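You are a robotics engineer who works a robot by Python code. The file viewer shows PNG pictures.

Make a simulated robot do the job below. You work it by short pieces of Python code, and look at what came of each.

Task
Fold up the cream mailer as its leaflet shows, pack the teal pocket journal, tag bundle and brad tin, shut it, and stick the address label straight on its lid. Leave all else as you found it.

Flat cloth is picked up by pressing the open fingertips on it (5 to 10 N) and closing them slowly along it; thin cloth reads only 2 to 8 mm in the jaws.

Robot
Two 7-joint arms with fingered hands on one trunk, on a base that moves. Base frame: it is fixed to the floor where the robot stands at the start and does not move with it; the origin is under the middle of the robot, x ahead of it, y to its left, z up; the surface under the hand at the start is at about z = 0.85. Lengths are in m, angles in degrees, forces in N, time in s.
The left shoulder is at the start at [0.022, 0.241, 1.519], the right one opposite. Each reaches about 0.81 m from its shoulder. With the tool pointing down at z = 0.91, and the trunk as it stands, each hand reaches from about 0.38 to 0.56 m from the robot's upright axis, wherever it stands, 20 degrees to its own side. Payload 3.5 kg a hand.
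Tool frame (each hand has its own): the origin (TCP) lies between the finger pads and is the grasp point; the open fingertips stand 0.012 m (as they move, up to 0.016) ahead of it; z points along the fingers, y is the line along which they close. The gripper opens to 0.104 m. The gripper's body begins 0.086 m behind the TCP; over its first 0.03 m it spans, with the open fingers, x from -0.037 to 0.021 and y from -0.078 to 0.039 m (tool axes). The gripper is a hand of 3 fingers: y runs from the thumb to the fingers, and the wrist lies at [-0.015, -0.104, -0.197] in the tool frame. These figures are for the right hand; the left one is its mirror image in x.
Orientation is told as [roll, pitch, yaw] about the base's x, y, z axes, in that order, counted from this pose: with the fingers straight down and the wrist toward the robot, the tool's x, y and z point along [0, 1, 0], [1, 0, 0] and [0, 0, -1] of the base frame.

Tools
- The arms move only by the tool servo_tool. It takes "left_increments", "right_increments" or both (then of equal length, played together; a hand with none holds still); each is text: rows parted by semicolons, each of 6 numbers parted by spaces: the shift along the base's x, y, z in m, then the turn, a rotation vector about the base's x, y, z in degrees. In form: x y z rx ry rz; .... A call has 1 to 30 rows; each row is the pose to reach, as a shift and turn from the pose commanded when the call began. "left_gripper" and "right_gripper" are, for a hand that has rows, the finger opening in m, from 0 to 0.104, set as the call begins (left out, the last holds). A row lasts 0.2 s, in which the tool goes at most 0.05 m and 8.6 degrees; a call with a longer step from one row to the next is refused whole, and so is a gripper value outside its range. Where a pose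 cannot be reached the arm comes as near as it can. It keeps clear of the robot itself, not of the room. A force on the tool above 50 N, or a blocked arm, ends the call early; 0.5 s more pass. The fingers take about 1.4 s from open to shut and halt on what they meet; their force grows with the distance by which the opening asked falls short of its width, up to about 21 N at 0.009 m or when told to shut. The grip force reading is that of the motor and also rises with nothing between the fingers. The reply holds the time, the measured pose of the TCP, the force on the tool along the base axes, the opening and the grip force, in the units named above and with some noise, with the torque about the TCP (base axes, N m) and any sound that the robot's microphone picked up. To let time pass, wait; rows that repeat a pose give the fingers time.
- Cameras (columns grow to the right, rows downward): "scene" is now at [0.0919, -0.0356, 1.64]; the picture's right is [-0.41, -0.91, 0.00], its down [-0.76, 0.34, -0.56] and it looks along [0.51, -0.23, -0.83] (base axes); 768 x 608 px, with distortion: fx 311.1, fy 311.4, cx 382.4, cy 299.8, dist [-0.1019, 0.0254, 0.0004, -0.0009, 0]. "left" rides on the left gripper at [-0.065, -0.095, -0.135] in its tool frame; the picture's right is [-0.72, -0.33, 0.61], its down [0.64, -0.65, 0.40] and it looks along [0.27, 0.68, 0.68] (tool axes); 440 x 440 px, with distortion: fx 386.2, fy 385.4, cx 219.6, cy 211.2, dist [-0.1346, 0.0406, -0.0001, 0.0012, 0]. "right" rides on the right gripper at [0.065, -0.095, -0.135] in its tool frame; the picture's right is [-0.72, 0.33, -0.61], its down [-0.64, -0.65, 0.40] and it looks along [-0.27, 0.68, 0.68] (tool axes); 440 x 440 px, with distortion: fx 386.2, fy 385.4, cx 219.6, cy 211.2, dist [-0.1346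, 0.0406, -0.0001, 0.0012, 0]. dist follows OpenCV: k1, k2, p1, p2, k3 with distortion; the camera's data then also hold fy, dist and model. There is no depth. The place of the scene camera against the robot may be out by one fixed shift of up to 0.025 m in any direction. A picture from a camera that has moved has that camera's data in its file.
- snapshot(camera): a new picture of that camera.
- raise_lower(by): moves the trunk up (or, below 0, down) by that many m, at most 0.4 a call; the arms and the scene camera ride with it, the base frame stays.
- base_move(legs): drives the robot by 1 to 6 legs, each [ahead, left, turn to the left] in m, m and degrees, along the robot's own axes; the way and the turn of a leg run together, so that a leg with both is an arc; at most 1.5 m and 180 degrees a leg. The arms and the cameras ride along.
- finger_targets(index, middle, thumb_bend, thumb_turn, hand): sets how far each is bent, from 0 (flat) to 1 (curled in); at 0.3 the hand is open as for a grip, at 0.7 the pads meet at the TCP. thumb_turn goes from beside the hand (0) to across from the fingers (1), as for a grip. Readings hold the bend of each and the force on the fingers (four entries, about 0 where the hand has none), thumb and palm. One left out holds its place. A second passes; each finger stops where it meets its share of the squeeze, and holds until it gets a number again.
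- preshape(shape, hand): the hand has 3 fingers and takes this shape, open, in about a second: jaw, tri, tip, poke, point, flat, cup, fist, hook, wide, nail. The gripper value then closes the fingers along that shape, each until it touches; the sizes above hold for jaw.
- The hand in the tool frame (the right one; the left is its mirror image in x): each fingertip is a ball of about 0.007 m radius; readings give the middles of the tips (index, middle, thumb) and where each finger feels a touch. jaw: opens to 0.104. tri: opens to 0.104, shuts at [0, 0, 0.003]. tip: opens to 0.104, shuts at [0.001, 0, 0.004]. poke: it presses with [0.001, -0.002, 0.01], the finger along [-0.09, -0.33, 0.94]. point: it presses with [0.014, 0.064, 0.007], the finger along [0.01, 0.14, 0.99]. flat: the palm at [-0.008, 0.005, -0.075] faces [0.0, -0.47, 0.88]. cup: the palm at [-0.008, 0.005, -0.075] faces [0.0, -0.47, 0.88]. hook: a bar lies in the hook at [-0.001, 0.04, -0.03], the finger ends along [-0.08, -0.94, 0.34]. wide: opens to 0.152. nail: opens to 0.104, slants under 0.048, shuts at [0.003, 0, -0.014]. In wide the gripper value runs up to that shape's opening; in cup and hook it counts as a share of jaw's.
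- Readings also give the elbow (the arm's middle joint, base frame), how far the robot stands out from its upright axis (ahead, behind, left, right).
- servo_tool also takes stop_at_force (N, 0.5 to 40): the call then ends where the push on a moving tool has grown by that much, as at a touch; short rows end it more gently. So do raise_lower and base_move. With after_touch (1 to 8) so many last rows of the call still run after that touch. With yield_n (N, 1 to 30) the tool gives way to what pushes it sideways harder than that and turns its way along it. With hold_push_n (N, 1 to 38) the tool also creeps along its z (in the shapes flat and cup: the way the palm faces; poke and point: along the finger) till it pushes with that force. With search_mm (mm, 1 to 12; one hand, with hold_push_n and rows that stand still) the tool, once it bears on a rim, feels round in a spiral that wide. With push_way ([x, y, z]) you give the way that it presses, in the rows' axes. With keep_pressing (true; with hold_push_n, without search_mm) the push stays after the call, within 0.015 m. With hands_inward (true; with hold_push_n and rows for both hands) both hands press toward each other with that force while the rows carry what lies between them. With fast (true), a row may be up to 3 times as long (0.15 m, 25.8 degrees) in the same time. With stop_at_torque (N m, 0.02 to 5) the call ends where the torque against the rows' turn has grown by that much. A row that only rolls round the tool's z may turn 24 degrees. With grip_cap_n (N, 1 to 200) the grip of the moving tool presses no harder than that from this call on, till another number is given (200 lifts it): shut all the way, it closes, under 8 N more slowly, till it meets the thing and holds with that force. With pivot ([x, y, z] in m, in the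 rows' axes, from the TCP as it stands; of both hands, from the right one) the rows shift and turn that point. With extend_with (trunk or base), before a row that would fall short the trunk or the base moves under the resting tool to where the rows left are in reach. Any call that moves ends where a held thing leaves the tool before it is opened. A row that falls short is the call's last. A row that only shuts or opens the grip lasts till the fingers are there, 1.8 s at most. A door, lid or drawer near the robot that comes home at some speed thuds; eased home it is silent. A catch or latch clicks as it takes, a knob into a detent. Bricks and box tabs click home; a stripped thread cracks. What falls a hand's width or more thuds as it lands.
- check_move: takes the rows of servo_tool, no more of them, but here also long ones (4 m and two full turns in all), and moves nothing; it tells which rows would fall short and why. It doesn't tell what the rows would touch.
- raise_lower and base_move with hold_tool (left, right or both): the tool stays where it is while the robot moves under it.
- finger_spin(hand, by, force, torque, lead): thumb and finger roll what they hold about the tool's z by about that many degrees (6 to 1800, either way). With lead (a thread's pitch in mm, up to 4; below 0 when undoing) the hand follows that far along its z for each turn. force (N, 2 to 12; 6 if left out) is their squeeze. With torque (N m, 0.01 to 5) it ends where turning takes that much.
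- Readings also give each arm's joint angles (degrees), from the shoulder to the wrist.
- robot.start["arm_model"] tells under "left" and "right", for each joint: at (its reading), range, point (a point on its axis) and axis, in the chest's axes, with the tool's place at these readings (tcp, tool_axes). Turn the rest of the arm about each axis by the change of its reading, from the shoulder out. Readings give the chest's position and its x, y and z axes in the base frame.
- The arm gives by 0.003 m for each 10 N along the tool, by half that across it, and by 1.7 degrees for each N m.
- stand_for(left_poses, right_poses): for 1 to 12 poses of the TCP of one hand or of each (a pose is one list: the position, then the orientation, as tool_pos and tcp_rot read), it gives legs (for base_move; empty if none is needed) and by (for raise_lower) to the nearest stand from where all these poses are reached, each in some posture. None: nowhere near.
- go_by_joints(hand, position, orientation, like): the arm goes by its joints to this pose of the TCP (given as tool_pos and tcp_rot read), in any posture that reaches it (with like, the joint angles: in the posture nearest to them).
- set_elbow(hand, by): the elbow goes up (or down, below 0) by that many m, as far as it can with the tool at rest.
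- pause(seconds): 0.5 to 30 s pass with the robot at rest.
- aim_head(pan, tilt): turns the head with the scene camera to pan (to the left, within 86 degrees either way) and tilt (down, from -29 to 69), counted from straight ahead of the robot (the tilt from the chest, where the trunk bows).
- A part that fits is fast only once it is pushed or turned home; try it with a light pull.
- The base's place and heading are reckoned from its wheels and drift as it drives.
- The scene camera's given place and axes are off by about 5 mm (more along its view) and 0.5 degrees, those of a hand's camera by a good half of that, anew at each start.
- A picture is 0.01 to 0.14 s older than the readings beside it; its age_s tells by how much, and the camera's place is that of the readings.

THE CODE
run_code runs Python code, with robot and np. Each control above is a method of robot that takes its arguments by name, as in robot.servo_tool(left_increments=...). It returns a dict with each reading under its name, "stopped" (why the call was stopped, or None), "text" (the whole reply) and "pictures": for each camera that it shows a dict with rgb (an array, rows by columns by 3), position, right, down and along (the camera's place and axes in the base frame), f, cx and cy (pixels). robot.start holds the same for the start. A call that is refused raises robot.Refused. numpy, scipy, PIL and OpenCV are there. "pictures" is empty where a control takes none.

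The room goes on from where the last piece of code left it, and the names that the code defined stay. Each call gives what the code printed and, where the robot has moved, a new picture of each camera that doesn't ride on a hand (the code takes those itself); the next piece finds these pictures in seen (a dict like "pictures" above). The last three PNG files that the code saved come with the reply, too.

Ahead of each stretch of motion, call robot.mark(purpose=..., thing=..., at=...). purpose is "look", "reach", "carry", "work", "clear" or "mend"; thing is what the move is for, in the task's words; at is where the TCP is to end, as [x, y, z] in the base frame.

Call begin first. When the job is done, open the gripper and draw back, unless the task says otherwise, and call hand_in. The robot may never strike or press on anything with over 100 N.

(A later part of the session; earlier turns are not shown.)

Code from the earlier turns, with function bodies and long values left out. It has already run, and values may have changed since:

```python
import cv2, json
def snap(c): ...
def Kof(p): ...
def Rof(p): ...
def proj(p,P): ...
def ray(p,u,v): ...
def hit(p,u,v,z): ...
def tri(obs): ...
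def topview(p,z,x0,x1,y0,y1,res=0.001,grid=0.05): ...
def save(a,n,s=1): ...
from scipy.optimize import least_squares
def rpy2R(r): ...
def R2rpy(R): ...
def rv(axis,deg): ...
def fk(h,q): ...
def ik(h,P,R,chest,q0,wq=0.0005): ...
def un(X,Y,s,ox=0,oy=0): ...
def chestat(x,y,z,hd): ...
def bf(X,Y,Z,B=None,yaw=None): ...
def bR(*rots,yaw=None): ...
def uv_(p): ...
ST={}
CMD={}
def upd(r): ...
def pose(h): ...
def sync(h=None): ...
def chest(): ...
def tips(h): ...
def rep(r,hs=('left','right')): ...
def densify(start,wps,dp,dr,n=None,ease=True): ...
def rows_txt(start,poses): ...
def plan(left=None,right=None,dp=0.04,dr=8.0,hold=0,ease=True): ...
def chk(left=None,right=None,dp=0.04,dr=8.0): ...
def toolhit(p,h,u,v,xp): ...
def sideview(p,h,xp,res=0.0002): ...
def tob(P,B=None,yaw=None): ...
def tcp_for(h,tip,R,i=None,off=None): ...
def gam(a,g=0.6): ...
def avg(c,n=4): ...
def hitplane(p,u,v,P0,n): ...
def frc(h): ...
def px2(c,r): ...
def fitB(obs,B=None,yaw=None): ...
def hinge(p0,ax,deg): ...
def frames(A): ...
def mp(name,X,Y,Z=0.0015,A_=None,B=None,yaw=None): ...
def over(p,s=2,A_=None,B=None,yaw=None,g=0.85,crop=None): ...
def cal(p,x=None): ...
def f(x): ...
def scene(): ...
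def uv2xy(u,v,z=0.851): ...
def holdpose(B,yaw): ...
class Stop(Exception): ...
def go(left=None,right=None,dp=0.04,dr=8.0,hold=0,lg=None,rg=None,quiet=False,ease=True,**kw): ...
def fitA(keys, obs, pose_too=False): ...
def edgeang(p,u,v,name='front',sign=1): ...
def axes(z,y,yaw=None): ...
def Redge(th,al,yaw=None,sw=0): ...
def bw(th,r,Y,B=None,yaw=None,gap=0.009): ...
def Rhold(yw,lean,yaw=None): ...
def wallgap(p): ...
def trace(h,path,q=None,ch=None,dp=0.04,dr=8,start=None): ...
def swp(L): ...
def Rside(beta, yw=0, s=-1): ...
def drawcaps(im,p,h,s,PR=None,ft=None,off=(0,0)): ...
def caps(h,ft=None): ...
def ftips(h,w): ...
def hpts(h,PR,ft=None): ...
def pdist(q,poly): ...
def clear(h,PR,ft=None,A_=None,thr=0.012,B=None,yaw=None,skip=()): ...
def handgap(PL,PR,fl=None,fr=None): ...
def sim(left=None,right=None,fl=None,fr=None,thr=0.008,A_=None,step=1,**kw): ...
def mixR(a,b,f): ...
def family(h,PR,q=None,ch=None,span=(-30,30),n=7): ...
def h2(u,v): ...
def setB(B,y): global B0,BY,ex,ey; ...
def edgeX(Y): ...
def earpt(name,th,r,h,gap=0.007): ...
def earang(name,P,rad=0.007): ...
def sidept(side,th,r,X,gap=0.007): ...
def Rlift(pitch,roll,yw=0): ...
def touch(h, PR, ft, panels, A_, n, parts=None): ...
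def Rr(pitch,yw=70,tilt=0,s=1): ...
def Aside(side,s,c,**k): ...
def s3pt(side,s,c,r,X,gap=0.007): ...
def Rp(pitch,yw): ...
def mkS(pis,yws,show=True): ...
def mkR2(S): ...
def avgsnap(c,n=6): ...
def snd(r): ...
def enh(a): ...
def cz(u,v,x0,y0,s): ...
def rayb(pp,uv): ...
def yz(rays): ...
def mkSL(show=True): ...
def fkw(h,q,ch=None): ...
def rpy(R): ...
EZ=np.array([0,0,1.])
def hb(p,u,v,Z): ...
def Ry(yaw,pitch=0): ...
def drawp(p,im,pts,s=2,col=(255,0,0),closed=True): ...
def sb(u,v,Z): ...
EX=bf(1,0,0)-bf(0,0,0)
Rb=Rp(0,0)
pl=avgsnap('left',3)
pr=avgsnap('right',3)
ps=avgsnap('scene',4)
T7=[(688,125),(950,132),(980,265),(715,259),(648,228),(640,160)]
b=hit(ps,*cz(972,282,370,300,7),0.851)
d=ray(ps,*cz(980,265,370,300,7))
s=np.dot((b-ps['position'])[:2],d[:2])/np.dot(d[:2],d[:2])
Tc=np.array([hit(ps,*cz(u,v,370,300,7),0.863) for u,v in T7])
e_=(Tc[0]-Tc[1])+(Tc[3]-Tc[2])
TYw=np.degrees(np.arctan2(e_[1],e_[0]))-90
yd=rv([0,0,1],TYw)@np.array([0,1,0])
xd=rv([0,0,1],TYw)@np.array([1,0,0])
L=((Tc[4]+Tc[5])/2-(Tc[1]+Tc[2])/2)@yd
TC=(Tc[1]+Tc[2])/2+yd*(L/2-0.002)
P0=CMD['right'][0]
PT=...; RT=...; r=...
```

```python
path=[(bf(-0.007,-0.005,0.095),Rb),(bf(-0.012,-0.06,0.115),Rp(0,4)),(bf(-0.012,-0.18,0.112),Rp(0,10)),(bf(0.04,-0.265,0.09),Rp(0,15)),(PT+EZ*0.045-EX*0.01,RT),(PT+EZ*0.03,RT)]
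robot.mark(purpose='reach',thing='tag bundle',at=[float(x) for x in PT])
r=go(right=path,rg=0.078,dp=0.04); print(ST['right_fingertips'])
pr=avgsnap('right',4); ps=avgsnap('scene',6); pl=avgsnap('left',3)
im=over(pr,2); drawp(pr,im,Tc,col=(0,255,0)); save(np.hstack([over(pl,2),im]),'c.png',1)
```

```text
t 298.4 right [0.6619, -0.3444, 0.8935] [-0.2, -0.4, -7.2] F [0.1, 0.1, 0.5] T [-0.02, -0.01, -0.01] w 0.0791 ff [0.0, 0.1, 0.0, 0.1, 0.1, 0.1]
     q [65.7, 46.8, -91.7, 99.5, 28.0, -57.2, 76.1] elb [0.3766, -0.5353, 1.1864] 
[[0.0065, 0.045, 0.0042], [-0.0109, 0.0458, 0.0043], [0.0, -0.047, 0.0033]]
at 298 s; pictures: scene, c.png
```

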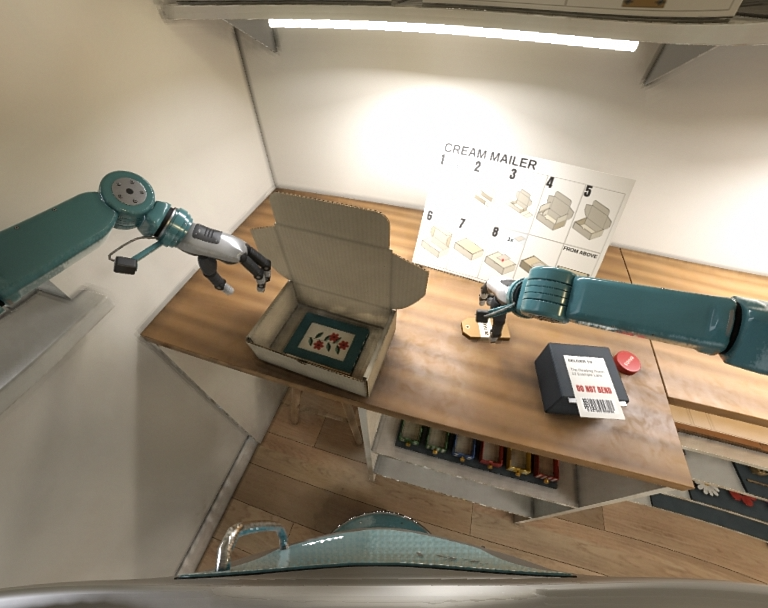

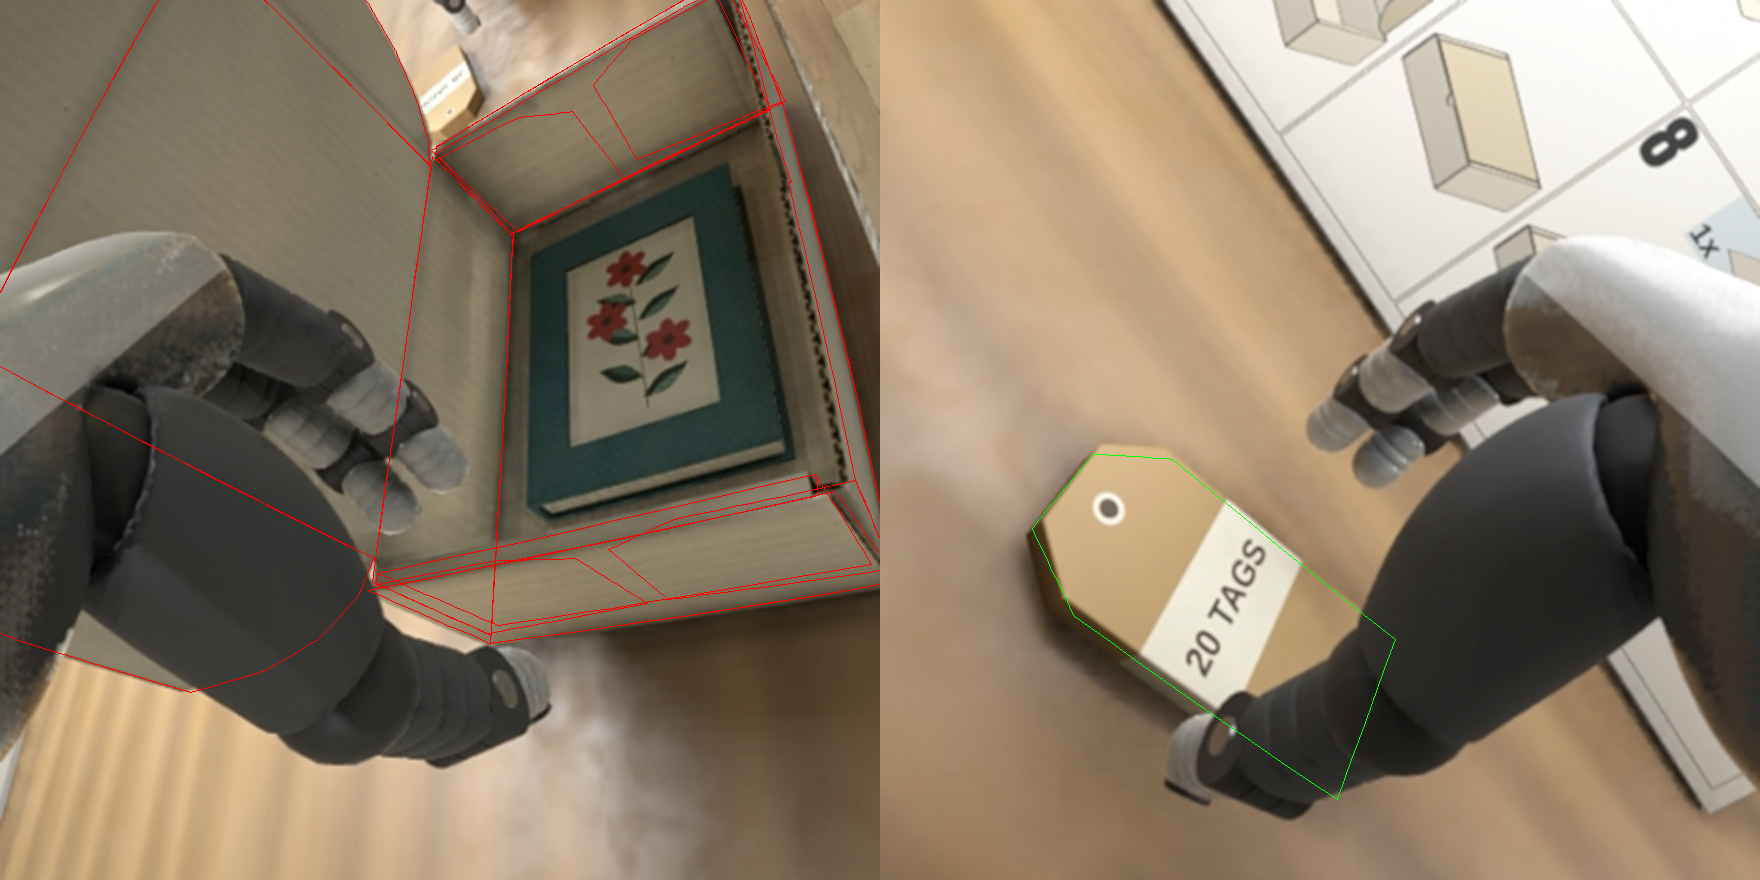

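```python
ps_t=avgsnap('scene',10)
PT=PT+xd*0.0015
r=go(right=[(PT,RT)],dp=0.012,quiet=True); print(ST['right_wrist_force'],ST['right_finger forces'],np.array(tips('right'))[:,2]-0.851)
if max(ST['right_finger forces'])<1.5:
    r=go(right=[(PT,RT)],rg=0.04,hold=4,grip_cap_n=12); print(ST['right_fingertips'],np.array(tips('right'))[:,2]-0.851)
save(ps_t['rgb'][325:435,520:660],'d.png',9)
```

```text
[-0.7, -0.2, -0.3] [0.0, 0.0, 0.0, 0.0, 0.1, 0.0] [0.00877019 0.00873791 0.00889   ]
   left_mean force [-0.01, 0.05, -0.04]
   right_mean force [0.06, 0.0, -0.02]
   right_touch [[0.007, 0.023, 0.0034], [-0.0111, 0.0227, 0.0042], [-0.0007, -0.027, 0.0034]]
t 301.6 right [0.6662, -0.344, 0.8638] [-0.2, -0.5, -7.3] F [0.4, 0.4, 0.3] T [0.0, 0.0, -0.03] w 0.0431 ff [4.4, 3.6, 0.0, 0.0, 8.1, 0.1]
     q [62.4, 44.5, -91.8, 94.5, 24.9, -53.8, 77.0] elb [0.3755, -0.5238, 1.1717] 
[[0.0062, 0.0276, 0.004], [-0.0109, 0.028, 0.004], [0.0009, -0.0334, 0.0027]] [0.00901939 0.00908257 0.00980551]
at 302 s; pictures: scene, d.png
```

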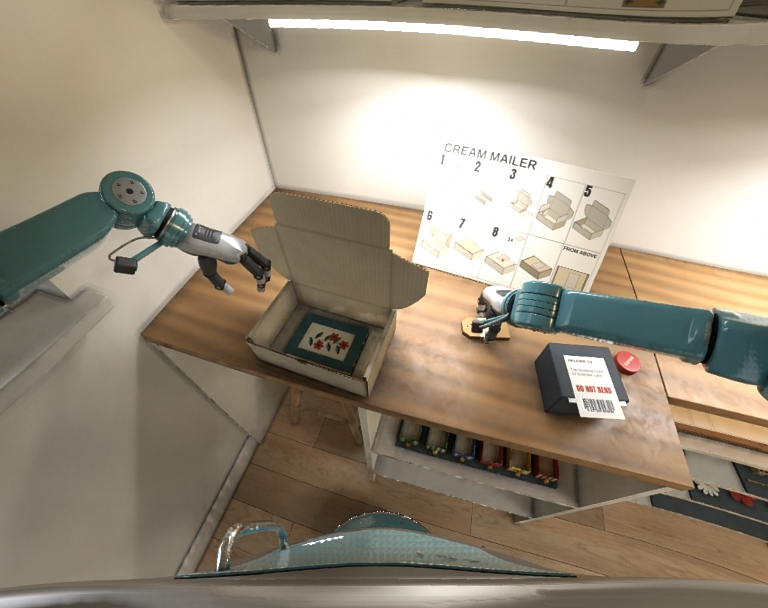

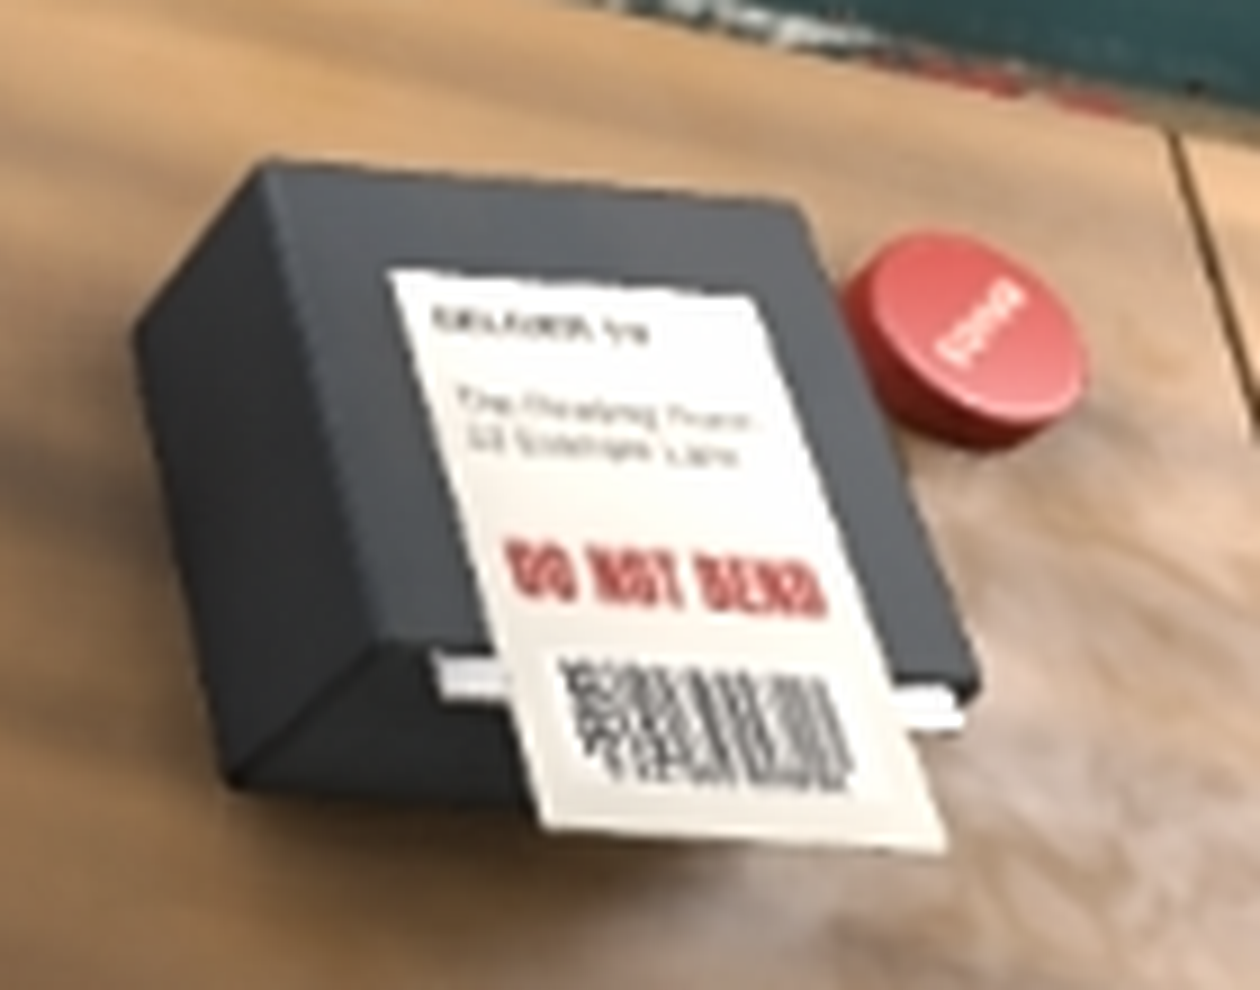

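```python
LOOSE=False
Rt=Rp(0,86)
path=[(PT+EZ*0.025,RT),(bf(0.09,-0.29,0.075),Rp(0,24)),(bf(0.02,-0.25,0.102),Rp(0,34)),(bf(-0.01,-0.17,0.112),Rp(0,48)),(bf(-0.008,-0.02,0.108),Rp(0,78)),(bf(-0.004,0.03,0.08),Rt),(bf(-0.004,0.036,0.044),Rt)]
trace('right',path); sim(right=path,step=2,thr=0.02)
robot.mark(purpose='carry',thing='tag bundle',at=[float(x) for x in bf(-0.004,0.036,0.034)])
r=go(right=path,dp=0.035)
r=go(right=[(bf(-0.004,0.036,0.031),Rt)],dp=0.005,stop_at_force=2); print(tob(pose('right')[0]))
pl=avgsnap('left',3); pr=avgsnap('right',3); save(np.hstack([gam(pl['rgb'],.85),gam(pr['rgb'],.85)]),'c.png',2)
```

```text
0 [ 65.  47. -91.  98.  29. -56.  75.] err 0.000 0 elb [ 0.37 -0.53  1.18] wr [ 0.56 -0.35  1.09] 
1 [ 67.  51. -91. 114.  29. -63.  75.] err 0.000 0 elb [ 0.36 -0.55  1.2 ] wr [ 0.52 -0.32  1.12] 
2 [ 69.  47. -93. 126.  28. -70.  74.] err 0.000 0 elb [ 0.38 -0.54  1.2 ] wr [ 0.47 -0.28  1.15] 
3 [ 72.  35. -93. 120.  33. -68.  66.] err 0.000 0 elb [ 0.42 -0.48  1.19] wr [ 0.49 -0.21  1.16] 
4 [ 77.  10. -94.  85.  60. -47.  24.] err 0.000 0 elb [ 0.48 -0.37  1.21] wr [ 0.59 -0.12  1.16] 
5 [ 74.  -1. -93.  63.  73. -42.  -0.] err 0.000 0 elb [ 0.48 -0.3   1.19] wr [ 0.63 -0.08  1.13] 
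6 [ 70.  -5. -93.  55.  74. -39.  -6.] err 0.000 0 elb [ 0.47 -0.28  1.17] wr [ 0.63 -0.07  1.09] 
0 R[ 0.146 -0.303  0.019] {'TABLE': ('f0', 8)}  
2 R[ 0.12  -0.297  0.055] {}  
4 R[ 0.056 -0.27   0.088] {}  
6 R[ 0.007 -0.216  0.106] {}  
8 R[-0.01  -0.14   0.111] {}  
10 R[-0.009 -0.061  0.109] {}  
12 R[-0.005  0.013  0.089] {'tuck': ('wrist', 18)}  ('p0', 'p0', 42)
14 R[-0.004  0.035  0.05 ] {'lid': ('wrist', 16), 'tuck': ('wrist', 13)}  ('p0', 'palm', 32)
   right_touch [[0.0059, 0.0234, 0.004], [-0.0111, 0.0225, 0.0045], [-0.0006, -0.0268, 0.0033]]
t 305.8 right [0.6701, 0.0256, 0.8931] [0.0, -0.5, 61.3] F [0.0, 0.5, -0.5] T [0.06, 0.01, 0.0] w 0.0446 ff [4.7, 5.0, 0.1, 0.0, 9.7, 0.0]
     q [70.0, -5.0, -94.3, 54.3, 75.2, -37.5, -5.9] elb [0.4677, -0.2842, 1.1705] 
STOPPED: stopped in row 3 (right hand): the force on the tool changed by as much as was asked; the commanded pose now lies on the row's line, as far along as the tool got
   right_touch [[0.0058, 0.0224, 0.0041], [-0.0116, 0.023, 0.0039], [0.0, -0.0268, 0.0025]]
t 307.2 right [0.6708, 0.0264, 0.8829] [0.1, -0.5, 61.5] F [0.9, -0.3, -0.4] T [0.0, 0.0, 0.01] w 0.0445 ff [4.9, 4.9, 0.1, 0.0, 9.8, 0.1]
     q [68.6, -5.8, -94.0, 52.0, 75.5, -36.6, -7.9] elb [0.4632, -0.2798, 1.1657] 
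[-0.00412009  0.03725015  0.0319    ]
at 307 s; pictures: scene, c.png
```

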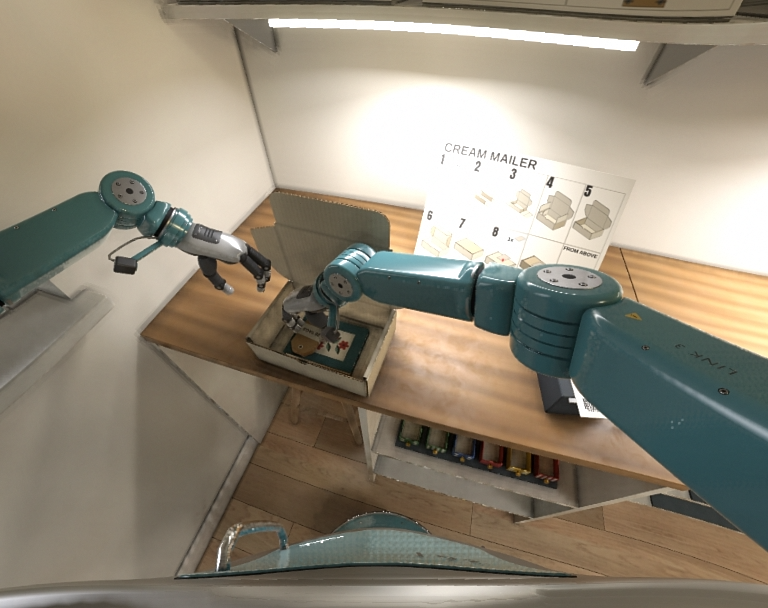

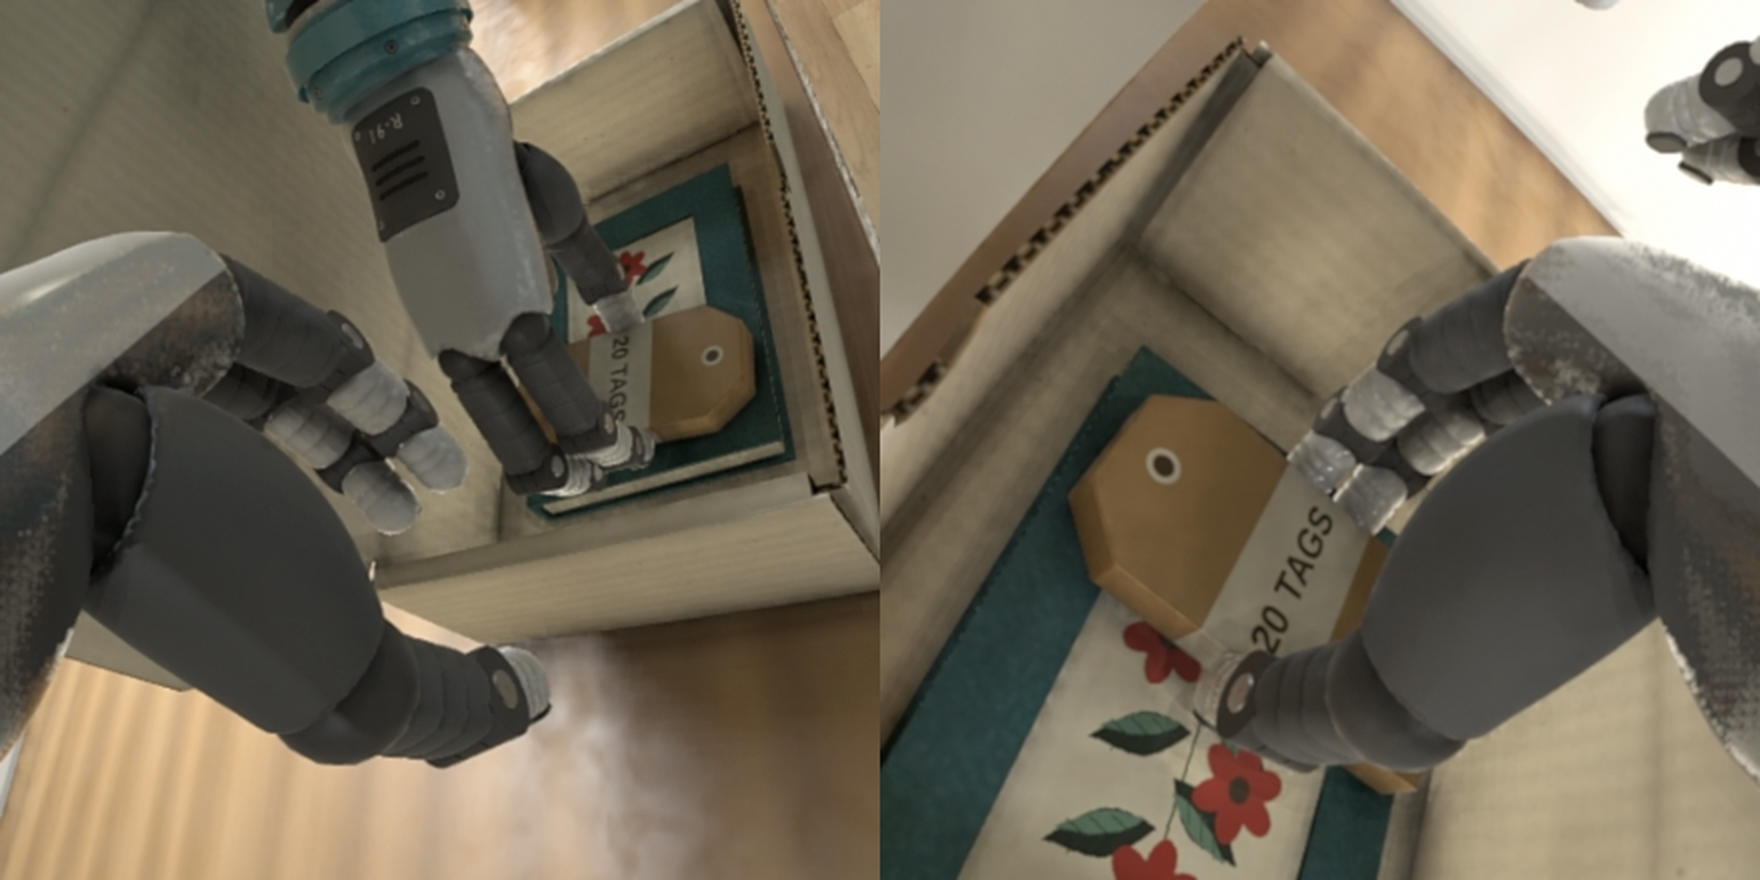

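```python
def d9(u,v): return cz(u,v,520,325,9)
for top,bot in [((268,160),(135,335)),((380,640),(228,785))]:
    b=hit(ps_t,*d9(*bot),0.851); d=ray(ps_t,*d9(*top)); s=np.dot((b-ps_t['position'])[:2],d[:2])/np.dot(d[:2],d[:2]); print(b.round(4),(ps_t['position']+s*d-b).round(4))
# tin: red mask
a=cv2.resize(ps_t['rgb'][325:435,520:660],None,fx=9,fy=9,interpolation=cv2.INTER_CUBIC).astype(int)
m=((a[...,0]-a[...,1])>70)&((a[...,1]-a[...,2])<22); m[:200]=0; m[:,:820]=0; m[480:]=0
cn=max(cv2.findContours(m.astype(np.uint8),cv2.RETR_EXTERNAL,cv2.CHAIN_APPROX_NONE)[0],key=len)[:,0]
cn=cn[cn[:,0]>0.41*cn[:,1]+728]
uvs=np.array([d9(*q) for q in cn[::6]])
def tinres(x):
    t=np.linspace(0,2*np.pi,90); pts=np.concatenate([np.c_[x[0]+x[2]*np.cos(t),x[1]+x[2]*np.sin(t),np.full(90,z)] for z in (0.851,0.851+x[3])])
    hull=cv2.convexHull((proj(ps_t,pts)*50).astype(np.float32))
    return np.array([cv2.pointPolygonTest(hull,(float(u*50),float(v*50)),True)/50 for u,v in uvs])
s=least_squares(tinres,[0.55,-0.62,0.025,0.02],diff_step=1e-3,x_scale=0.001); print(s.x.round(4),np.abs(s.fun).mean()); TIN=s.x
for z in (0.92,0.925):
    print(z,[hit(ps_t,*d9(*q),z).round(4).tolist() for q in [(268,160),(800,200),(982,690),(380,640)]],[hit(ps_t,*d9(*q),z).round(4).tolist() for q in [(388,270),(750,297),(946,852),(545,828)]])
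```

```text
[ 0.576  -0.4277  0.851 ] [0.0002 0.0001 0.0733]
[ 0.4721 -0.4057  0.851 ] [0.0009 0.0005 0.0708]
[ 0.5531 -0.6357  0.0246  0.0052] 0.3001374691471052
0.92 [[0.5787, -0.4307, 0.92], [0.5559, -0.5473, 0.92], [0.4484, -0.523, 0.92], [0.4737, -0.4064, 0.92]] [[0.5501, -0.4451, 0.92], [0.5349, -0.5223, 0.92], [0.4204, -0.4973, 0.92], [0.4352, -0.4217, 0.92]]
0.925 [[0.5758, -0.4271, 0.925], [0.5533, -0.5424, 0.925], [0.4469, -0.5184, 0.925], [0.4719, -0.403, 0.925]] [[0.5476, -0.4413, 0.925], [0.5325, -0.5177, 0.925], [0.4192, -0.493, 0.925], [0.4339, -0.4182, 0.925]]
at 307 s; pictures: none, as the robot has not moved
```

```python
top=[(930,230),(1000,247),(1060,300),(1087,365),(1060,415),(1020,425),(960,408),(900,360),(868,300),(885,250)]; bot=[(1010,447),(985,451),(940,440),(895,410)]
def f(x): return [np.linalg.norm(hit(ps_t,*d9(*q),0.851+x[3])[:2]-x[:2])-x[2] for q in top]+[np.linalg.norm(hit(ps_t,*d9(*q),0.851)[:2]-x[:2])-x[2] for q in bot]
s=least_squares(f,[0.55,-0.62,0.025,0.02]); print(s.x.round(4),np.round(s.fun,4)); TIN=s.x
DZ=0.923; DC=np.array([hit(ps_t,*d9(*q),DZ) for q in [(268,160),(800,200),(982,690),(380,640)]]); LC=np.array([hit(ps_t,*d9(*q),DZ+0.001) for q in [(388,270),(750,297),(946,852),(545,828)]])
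e_=(LC[0]-LC[3])+(LC[1]-LC[2]); DY=np.degrees(np.arctan2(e_[1],e_[0])); dx=rv([0,0,1],DY)@np.array([1,0,0]); dy=rv([0,0,1],DY)@np.array([0,1,0]); D0=DC.mean(0)
print(DY,D0,[((c-D0)@np.c_[dx,dy]).round(4).tolist() for c in DC],[((c-D0)@np.c_[dx,dy]).round(4).tolist() for c in LC],'tin',((np.r_[TIN[:2],0]-D0)@np.c_[dx,dy]).round(4))
def dispgap(h,PR,ft=None):
    N,Q,Rr=hpts(h,PR,ft); q=np.c_[(Q-D0)@dx,(Q-D0)@dy,Q[:,2]]
    out=[]
    for lo,hi in [((-0.054,-0.059,0.85),(0.054,0.059,DZ)),((-0.088,-0.04,DZ),(0.03,0.04,DZ+0.002))]:
        d=np.linalg.norm(np.maximum(0,np.maximum(np.array(lo)-q,q-np.array(hi))),axis=1)-Rr; i=d.argmin(); out.append((N[i],round(d[i]*1000)))
    return out
for yw in (-35,-25,-12,0,15):
    PRt=(np.array([TIN[0],TIN[1],0.865]),Ry(yw)); print(yw,dispgap('right',PRt,ftips('right',0.07))); trace('right',[(bf(0,-0.2,0.14),Rp(0,40)),(PRt[0]+EZ*0.13,PRt[1]),PRt])
```

```text
[ 0.5483 -0.6272  0.0257  0.0127] [ 0.      0.0011  0.0001 -0.0006 -0.0006  0.0003  0.0006  0.0003  0.0001
 -0.0011 -0.0005  0.0002  0.0004 -0.0004]
-11.909648185412118 [ 0.51285243 -0.47438536  0.923     ] [[0.0533, 0.0581], [0.055, -0.0599], [-0.0545, -0.0583], [-0.0538, 0.0602]] [[0.0278, 0.0389], [0.0288, -0.0392], [-0.0874, -0.0383], [-0.0885, 0.0381]] tin [ 0.0662 -0.1422]
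-35 [('t1', 57), ('cam', 57)]
0 [ 66.  39. -83. 126.  33. -78.  67.] err 0.000 0 elb [ 0.4  -0.5   1.18] wr [ 0.48 -0.23  1.19] 
1 [ 62.  90. -78. 109.  48. -51.  67.] err 0.000 0 elb [ 0.19 -0.62  1.28] wr [ 0.45 -0.58  1.19] 
2 [ 50.  78. -85.  94.  29. -38.  85.] err 0.000 0 elb [ 0.23 -0.61  1.23] wr [ 0.45 -0.58  1.06] 
-25 [('cam', 59), ('cam', 59)]
0 [ 66.  39. -83. 126.  33. -78.  67.] err 0.000 0 elb [ 0.4  -0.5   1.18] wr [ 0.48 -0.23  1.19] 
1 [ 62.  92. -79. 107.  54. -43.  54.] err 0.000 0 elb [ 0.19 -0.62  1.29] wr [ 0.45 -0.6   1.19] 
2 [ 50.  79. -85.  92.  32. -29.  73.] err 0.000 0 elb [ 0.23 -0.61  1.24] wr [ 0.45 -0.6   1.06] 
-12 [('cam', 61), ('cam', 66)]
0 [ 66.  39. -83. 126.  33. -78.  67.] err 0.000 0 elb [ 0.4  -0.5   1.18] wr [ 0.48 -0.23  1.19] 
1 [ 63.  93. -80. 103.  68. -36.  30.] err 0.000 0 elb [ 0.18 -0.62  1.29] wr [ 0.44 -0.62  1.19] 
2 [ 51.  80. -86.  88.  49. -18.  47.] err 0.000 0 elb [ 0.23 -0.61  1.24] wr [ 0.44 -0.62  1.06] 
0 [('cam', 68), ('cam', 77)]
0 [ 66.  39. -83. 126.  33. -78.  67.] err 0.000 0 elb [ 0.4  -0.5   1.18] wr [ 0.48 -0.23  1.19] 
1 [ 65.  92. -81.  98.  87. -33.   2.] err 0.000 0 elb [ 0.18 -0.62  1.29] wr [ 0.44 -0.64  1.19] 
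2 [ 54.  79. -89.  83.  89. -14.  -2.] err 0.000 0 elb [ 0.23 -0.61  1.24] wr [ 0.44 -0.64  1.06] 
15 [('p0', 64), ('p0', 93)]
0 [ 66.  39. -83. 126.  33. -78.  67.] err 0.000 0 elb [ 0.4  -0.5   1.18] wr [ 0.48 -0.23  1.19] 
1 [ 66.  90. -82.  90. 110. -37. -32.] err 0.000 0 elb [ 0.19 -0.62  1.28] wr [ 0.45 -0.67  1.19] 
2 [ 51.  77. -84.  75. 129. -22. -55.] err 0.000 0 elb [ 0.24 -0.61  1.23] wr [ 0.45 -0.67  1.06]
at 307 s; pictures: none, as the robot has not moved
```

```python
LOOSE=True
P0=CMD['right'][0]; RN=Ry(-25); PN=np.array([TIN[0],TIN[1],0.851+0.0132])
path=[(P0+EZ*0.001,Rt),(P0+EZ*0.03,Rt),(bf(-0.01,0.0,0.105),Rp(0,76)),(bf(-0.015,-0.17,0.128),Rp(0,46)),(np.array([0.53,-0.45,0.985]),Ry(-10)),(np.array([0.545,-0.60,0.965]),Ry(-23)),(PN+EZ*0.06,RN),(PN+EZ*0.032,RN)]
D=plan(right=path,dp=0.042); print(min(min(g[1] for g in dispgap('right',w,ftips('right',0.075))) for w in D['right']))
print([c for c in [clear('right',w,ftips('right',0.075),None,0.012) for w in D['right']] if c])
robot.mark(purpose='clear',thing='tag bundle',at=[float(x) for x in P0+EZ*0.03])
r=go(right=[(P0,Rt)],rg=0.074,hold=1,quiet=True); print(ST['right_width'],ST['right_finger forces'])
robot.mark(purpose='reach',thing='brad tin',at=[float(x) for x in PN])
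r=go(right=path[1:],dp=0.042); print(ST['right_fingertips'])
pr=avgsnap('right',4); pl=avgsnap('left',3)
t_=np.linspace(0,2*np.pi,24)
im=cv2.resize(gam(pr['rgb'],.85),None,fx=2,fy=2,interpolation=cv2.INTER_CUBIC)
for z in (0.851,0.851+TIN[3]): drawp(pr,im,np.c_[TIN[0]+TIN[2]*np.cos(t_),TIN[1]+TIN[2]*np.sin(t_),np.full(24,z)],col=(0,255,0))
save(np.hstack([over(pl,2),im]),'c.png',1)
```

```text
39
[]
0.0509 [0.2, 0.0, 0.0, 0.0, 0.0, 0.0]
t 313.3 right [0.548, -0.6275, 0.896] [-0.3, -0.2, -25.1] F [-0.1, 0.7, -0.6] T [0.01, -0.01, 0.0] w 0.0729 ff [0.1, 0.1, 0.1, 0.0, 0.1, 0.0]
     q [56.7, 82.5, -89.2, 96.3, 35.8, -31.7, 70.4] elb [0.2194, -0.6108, 1.2562] 
[[0.0064, 0.0448, 0.0037], [-0.0113, 0.044, 0.0035], [0.0004, -0.0458, 0.0027]]
at 313 s; pictures: scene, c.png
```

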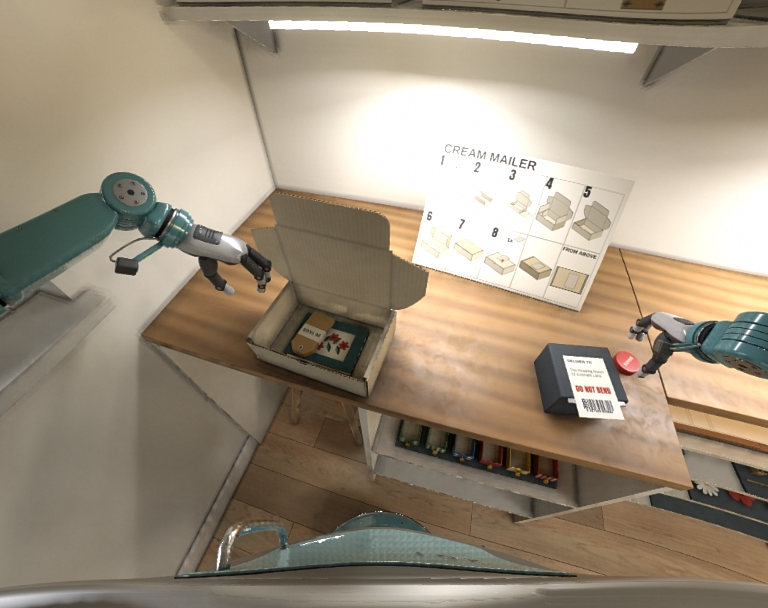

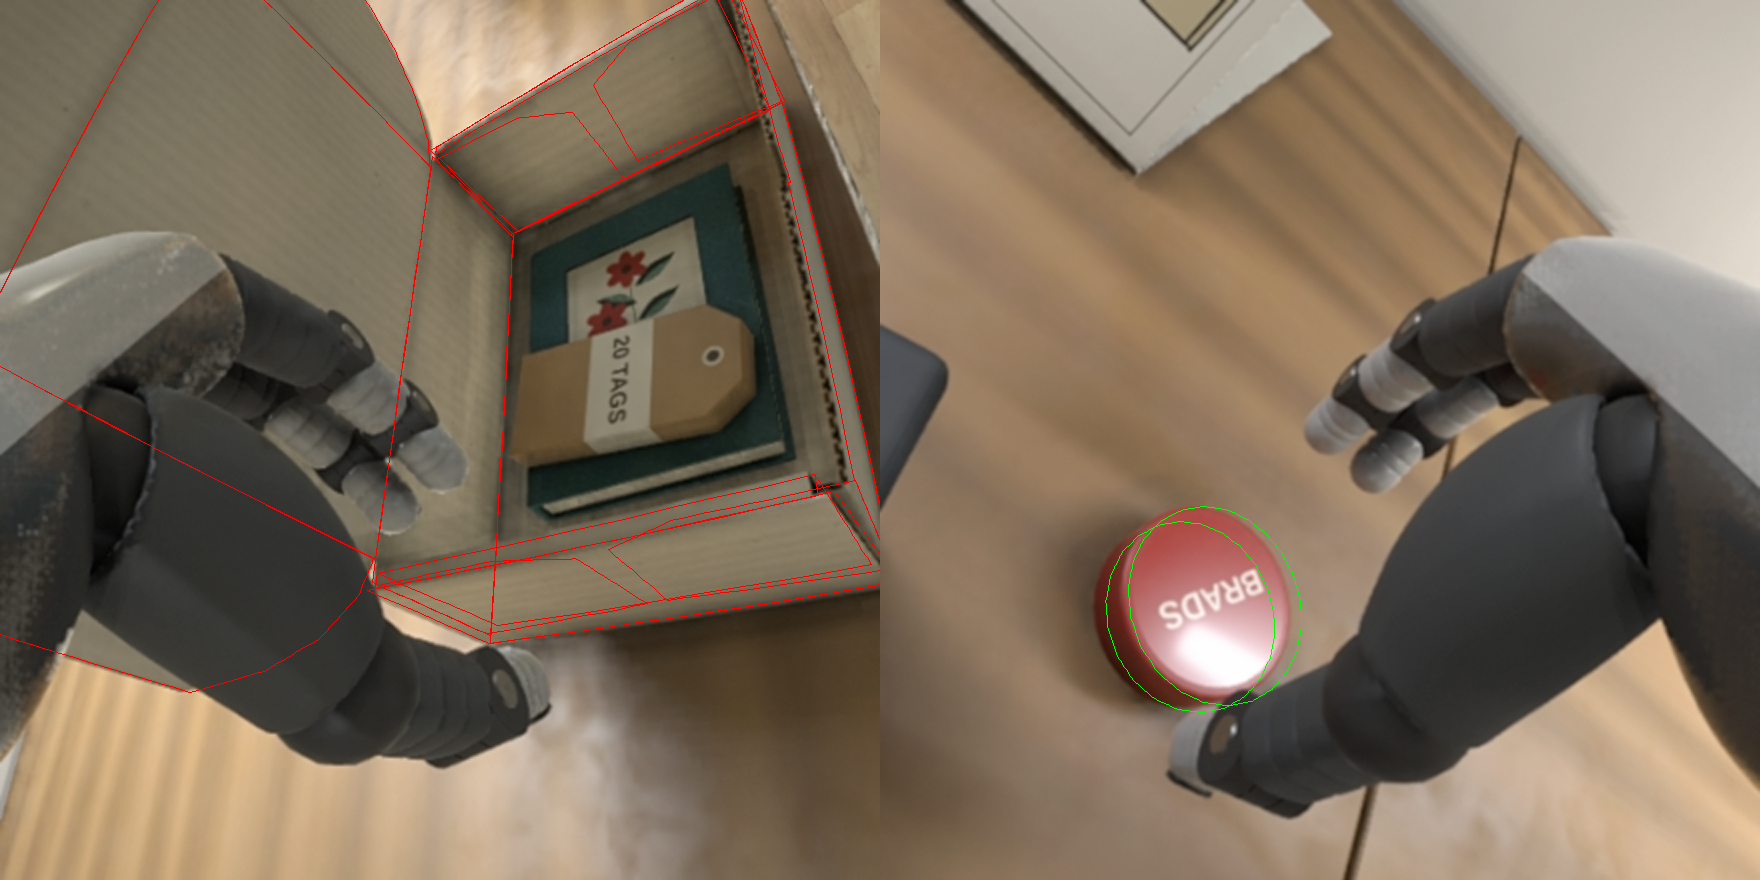

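```python
uvs=np.array([h2(*q) for q in [(1095,595),(1105,556),(1140,521),(1195,506),(1240,520),(1275,560),(1292,610),(1283,660),(1255,692),(1190,710),(1140,690),(1105,645)]])
def tinres(x):
    t=np.linspace(0,2*np.pi,90); pts=np.concatenate([np.c_[x[0]+x[2]*np.cos(t),x[1]+x[2]*np.sin(t),np.full(90,z)] for z in (0.852,0.851+x[3])])
    hull=cv2.convexHull((proj(pr,pts)*50).astype(np.float32))
    return np.array([cv2.pointPolygonTest(hull,(float(u*50),float(v*50)),True)/50 for u,v in uvs])
s=least_squares(tinres,TIN,diff_step=1e-3,x_scale=0.001); print(s.x.round(4),np.abs(s.fun).mean())
xr=RN[:,0]
PN=np.array([s.x[0],s.x[1],0.851+0.0135])+xr*0.0015; print(PN)
r=go(right=[(PN,RN)],dp=0.012,quiet=True); print(ST['right_wrist_force'],ST['right_finger forces'],np.array(tips('right'))[:,2]-0.851)
if max(ST['right_finger forces'])<1.5:
    r=go(right=[(PN,RN)],rg=0.038,hold=4,grip_cap_n=12); print(ST['right_fingertips'],np.array(tips('right'))[:,2]-0.851)
pr=avgsnap('right',3); save(gam(pr['rgb'],.85),'c.png',2)
```

```text
[ 0.5488 -0.6247  0.0262  0.0103] 0.5839461371022702
[ 0.54941729 -0.62337787  0.8645    ]
[0.4, -0.7, -0.6] [0.0, 0.1, 0.0, 0.1, 0.0, 0.0] [0.01042294 0.01071282 0.01113809]
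   left_mean force [-0.21, 0.04, 0.08]
   right_mean force [0.13, 0.05, -0.04]
   right_touch [[0.0065, 0.0249, 0.0043], [-0.0088, 0.0231, 0.0037], [0.0004, -0.0224, 0.0044]]
t 316.0 right [0.5475, -0.623, 0.865] [-0.3, -0.2, -25.1] F [0.6, -0.7, 0.0] T [0.0, -0.01, -0.03] w 0.0426 ff [7.7, 3.0, 0.0, 0.0, 10.9, 0.0]
     q [53.0, 78.8, -89.3, 92.3, 29.8, -29.5, 76.2] elb [0.2329, -0.6145, 1.2397] 
[[0.006, 0.0286, 0.0035], [-0.0118, 0.0281, 0.0033], [-0.0004, -0.029, 0.0028]] [0.01056849 0.01085994 0.01110092]
at 316 s; pictures: scene, c.png
```

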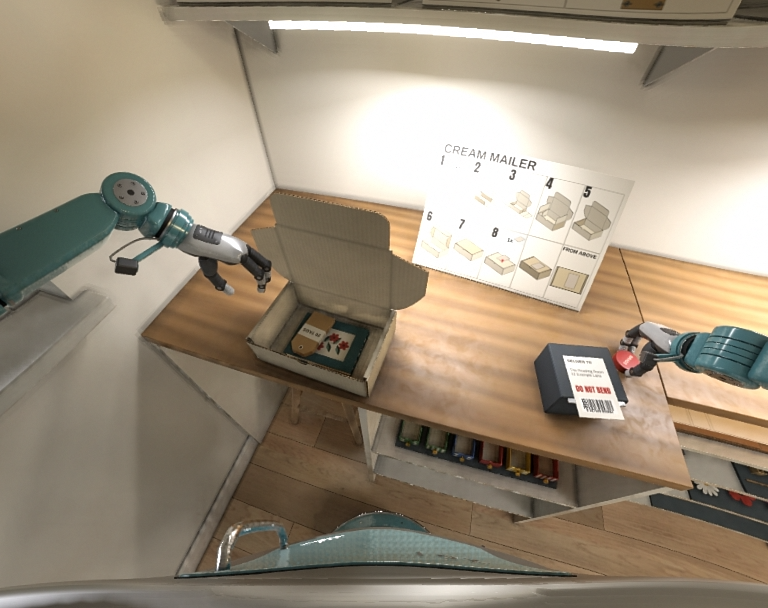

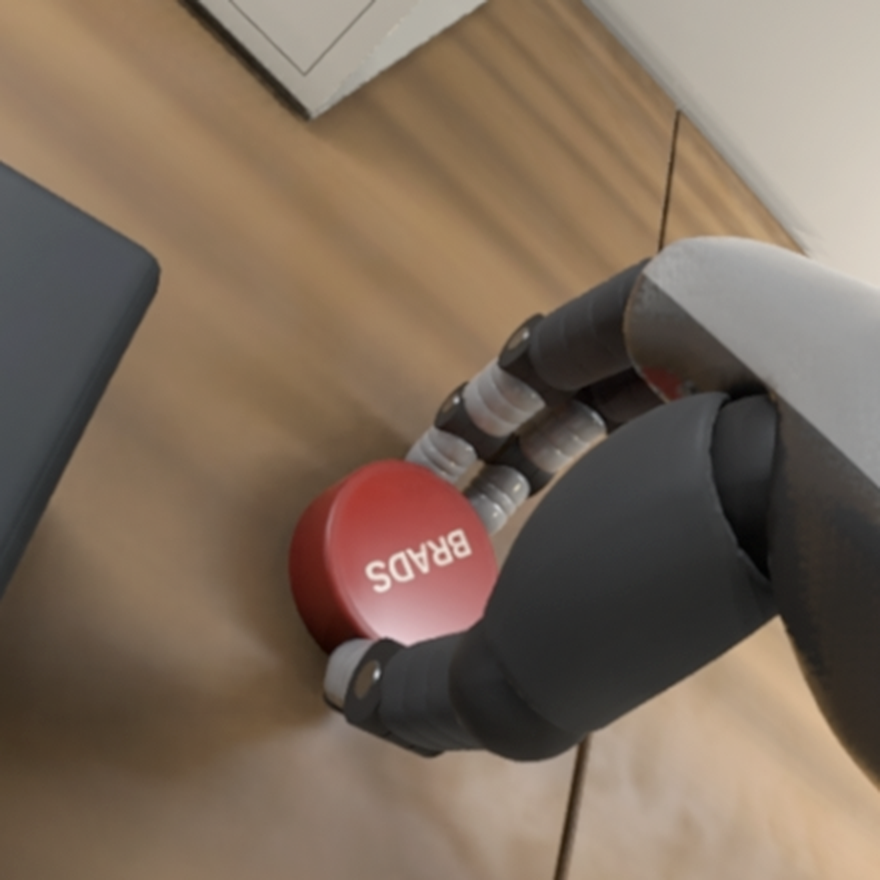

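```python
LOOSE=False
Rn_=Rp(0,22)
path=[(PN+EZ*0.05,RN),(np.array([0.547,-0.60,0.962]),Ry(-23)),(np.array([0.535,-0.50,0.985]),Ry(-18)),(bf(-0.01,-0.2,0.122),Rp(0,20)),(bf(-0.008,-0.07,0.11),Rn_),(bf(-0.004,-0.038,0.08),Rn_),(bf(-0.004,-0.036,0.043),Rn_)]
D=plan(right=path,dp=0.04); print(min(min(g[1] for g in dispgap('right',w)) for w in D['right'])); print([c for c in [clear('right',w,None,None,0.015) for w in D['right']] if c]); trace('right',path)
robot.mark(purpose='carry',thing='brad tin',at=[float(x) for x in bf(-0.004,-0.036,0.033)])
r=go(right=path,dp=0.04)
r=go(right=[(bf(-0.004,-0.036,0.030),Rn_)],dp=0.005,stop_at_force=2); print(tob(pose('right')[0]))
pl=avgsnap('left',3); pr=avgsnap('right',3); save(np.hstack([gam(pl['rgb'],.85),gam(pr['rgb'],.85)]),'c.png',2)
```

```text
40
[{'TABLE': ('f0', 7)}]
0 [ 58.  84. -87.  99.  40. -34.  67.] err 0.000 0 elb [ 0.21 -0.61  1.26] wr [ 0.45 -0.59  1.11] 
1 [ 62.  89. -84. 108.  45. -41.  62.] err 0.000 0 elb [ 0.2  -0.62  1.28] wr [ 0.44 -0.57  1.16] 
2 [ 63.  87. -83. 126.  37. -55.  72.] err 0.000 0 elb [ 0.2  -0.62  1.28] wr [ 0.43 -0.48  1.18] 
3 [ 64.  32. -87. 125.  25. -93.  88.] err 0.000 0 elb [ 0.42 -0.47  1.17] wr [ 0.46 -0.19  1.17] 
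4 [ 66.   8. -87.  98.  26. -90.  85.] err 0.000 0 elb [ 0.46 -0.35  1.16] wr [ 0.52 -0.08  1.16] 
5 [ 65.   2. -89.  86.  24. -84.  84.] err 0.000 0 elb [ 0.46 -0.32  1.15] wr [ 0.53 -0.05  1.13] 
6 [ 62.   1. -91.  81.  21. -79.  85.] err 0.000 0 elb [ 0.45 -0.31  1.14] wr [ 0.54 -0.05  1.09] 
   right_touch [[0.0051, 0.0252, 0.0033], [-0.0089, 0.0231, 0.0041], [0.0007, -0.0227, 0.0032]]
t 321.1 right [0.6394, -0.0411, 0.894] [-0.2, -0.1, -3.0] F [-0.2, 1.0, -0.3] T [0.02, 0.03, 0.02] w 0.0431 ff [7.6, 2.7, 0.0, 0.0, 10.2, 0.0]
     q [62.1, 0.4, -91.3, 80.6, 21.7, -79.2, 85.8] elb [0.4503, -0.3091, 1.1409] 
STOPPED: stopped in row 3 (right hand): the force on the tool changed by as much as was asked; the commanded pose now lies on the row's line, as far along as the tool got
   right_touch [[0.0059, 0.025, 0.0039], [-0.0092, 0.0235, 0.0034], [0.001, -0.0227, 0.0029]]
t 322.4 right [0.6393, -0.0416, 0.8849] [-0.2, -0.1, -3.0] F [1.4, 0.2, -0.2] T [0.01, -0.04, 0.01] w 0.0435 ff [8.2, 3.0, 0.0, 0.0, 10.8, 0.1]
     q [61.1, 0.3, -91.5, 79.3, 20.8, -78.0, 85.7] elb [0.4484, -0.311, 1.1302] 
[-0.00435877 -0.03769111  0.0339    ]
at 322 s; pictures: scene, c.png
```

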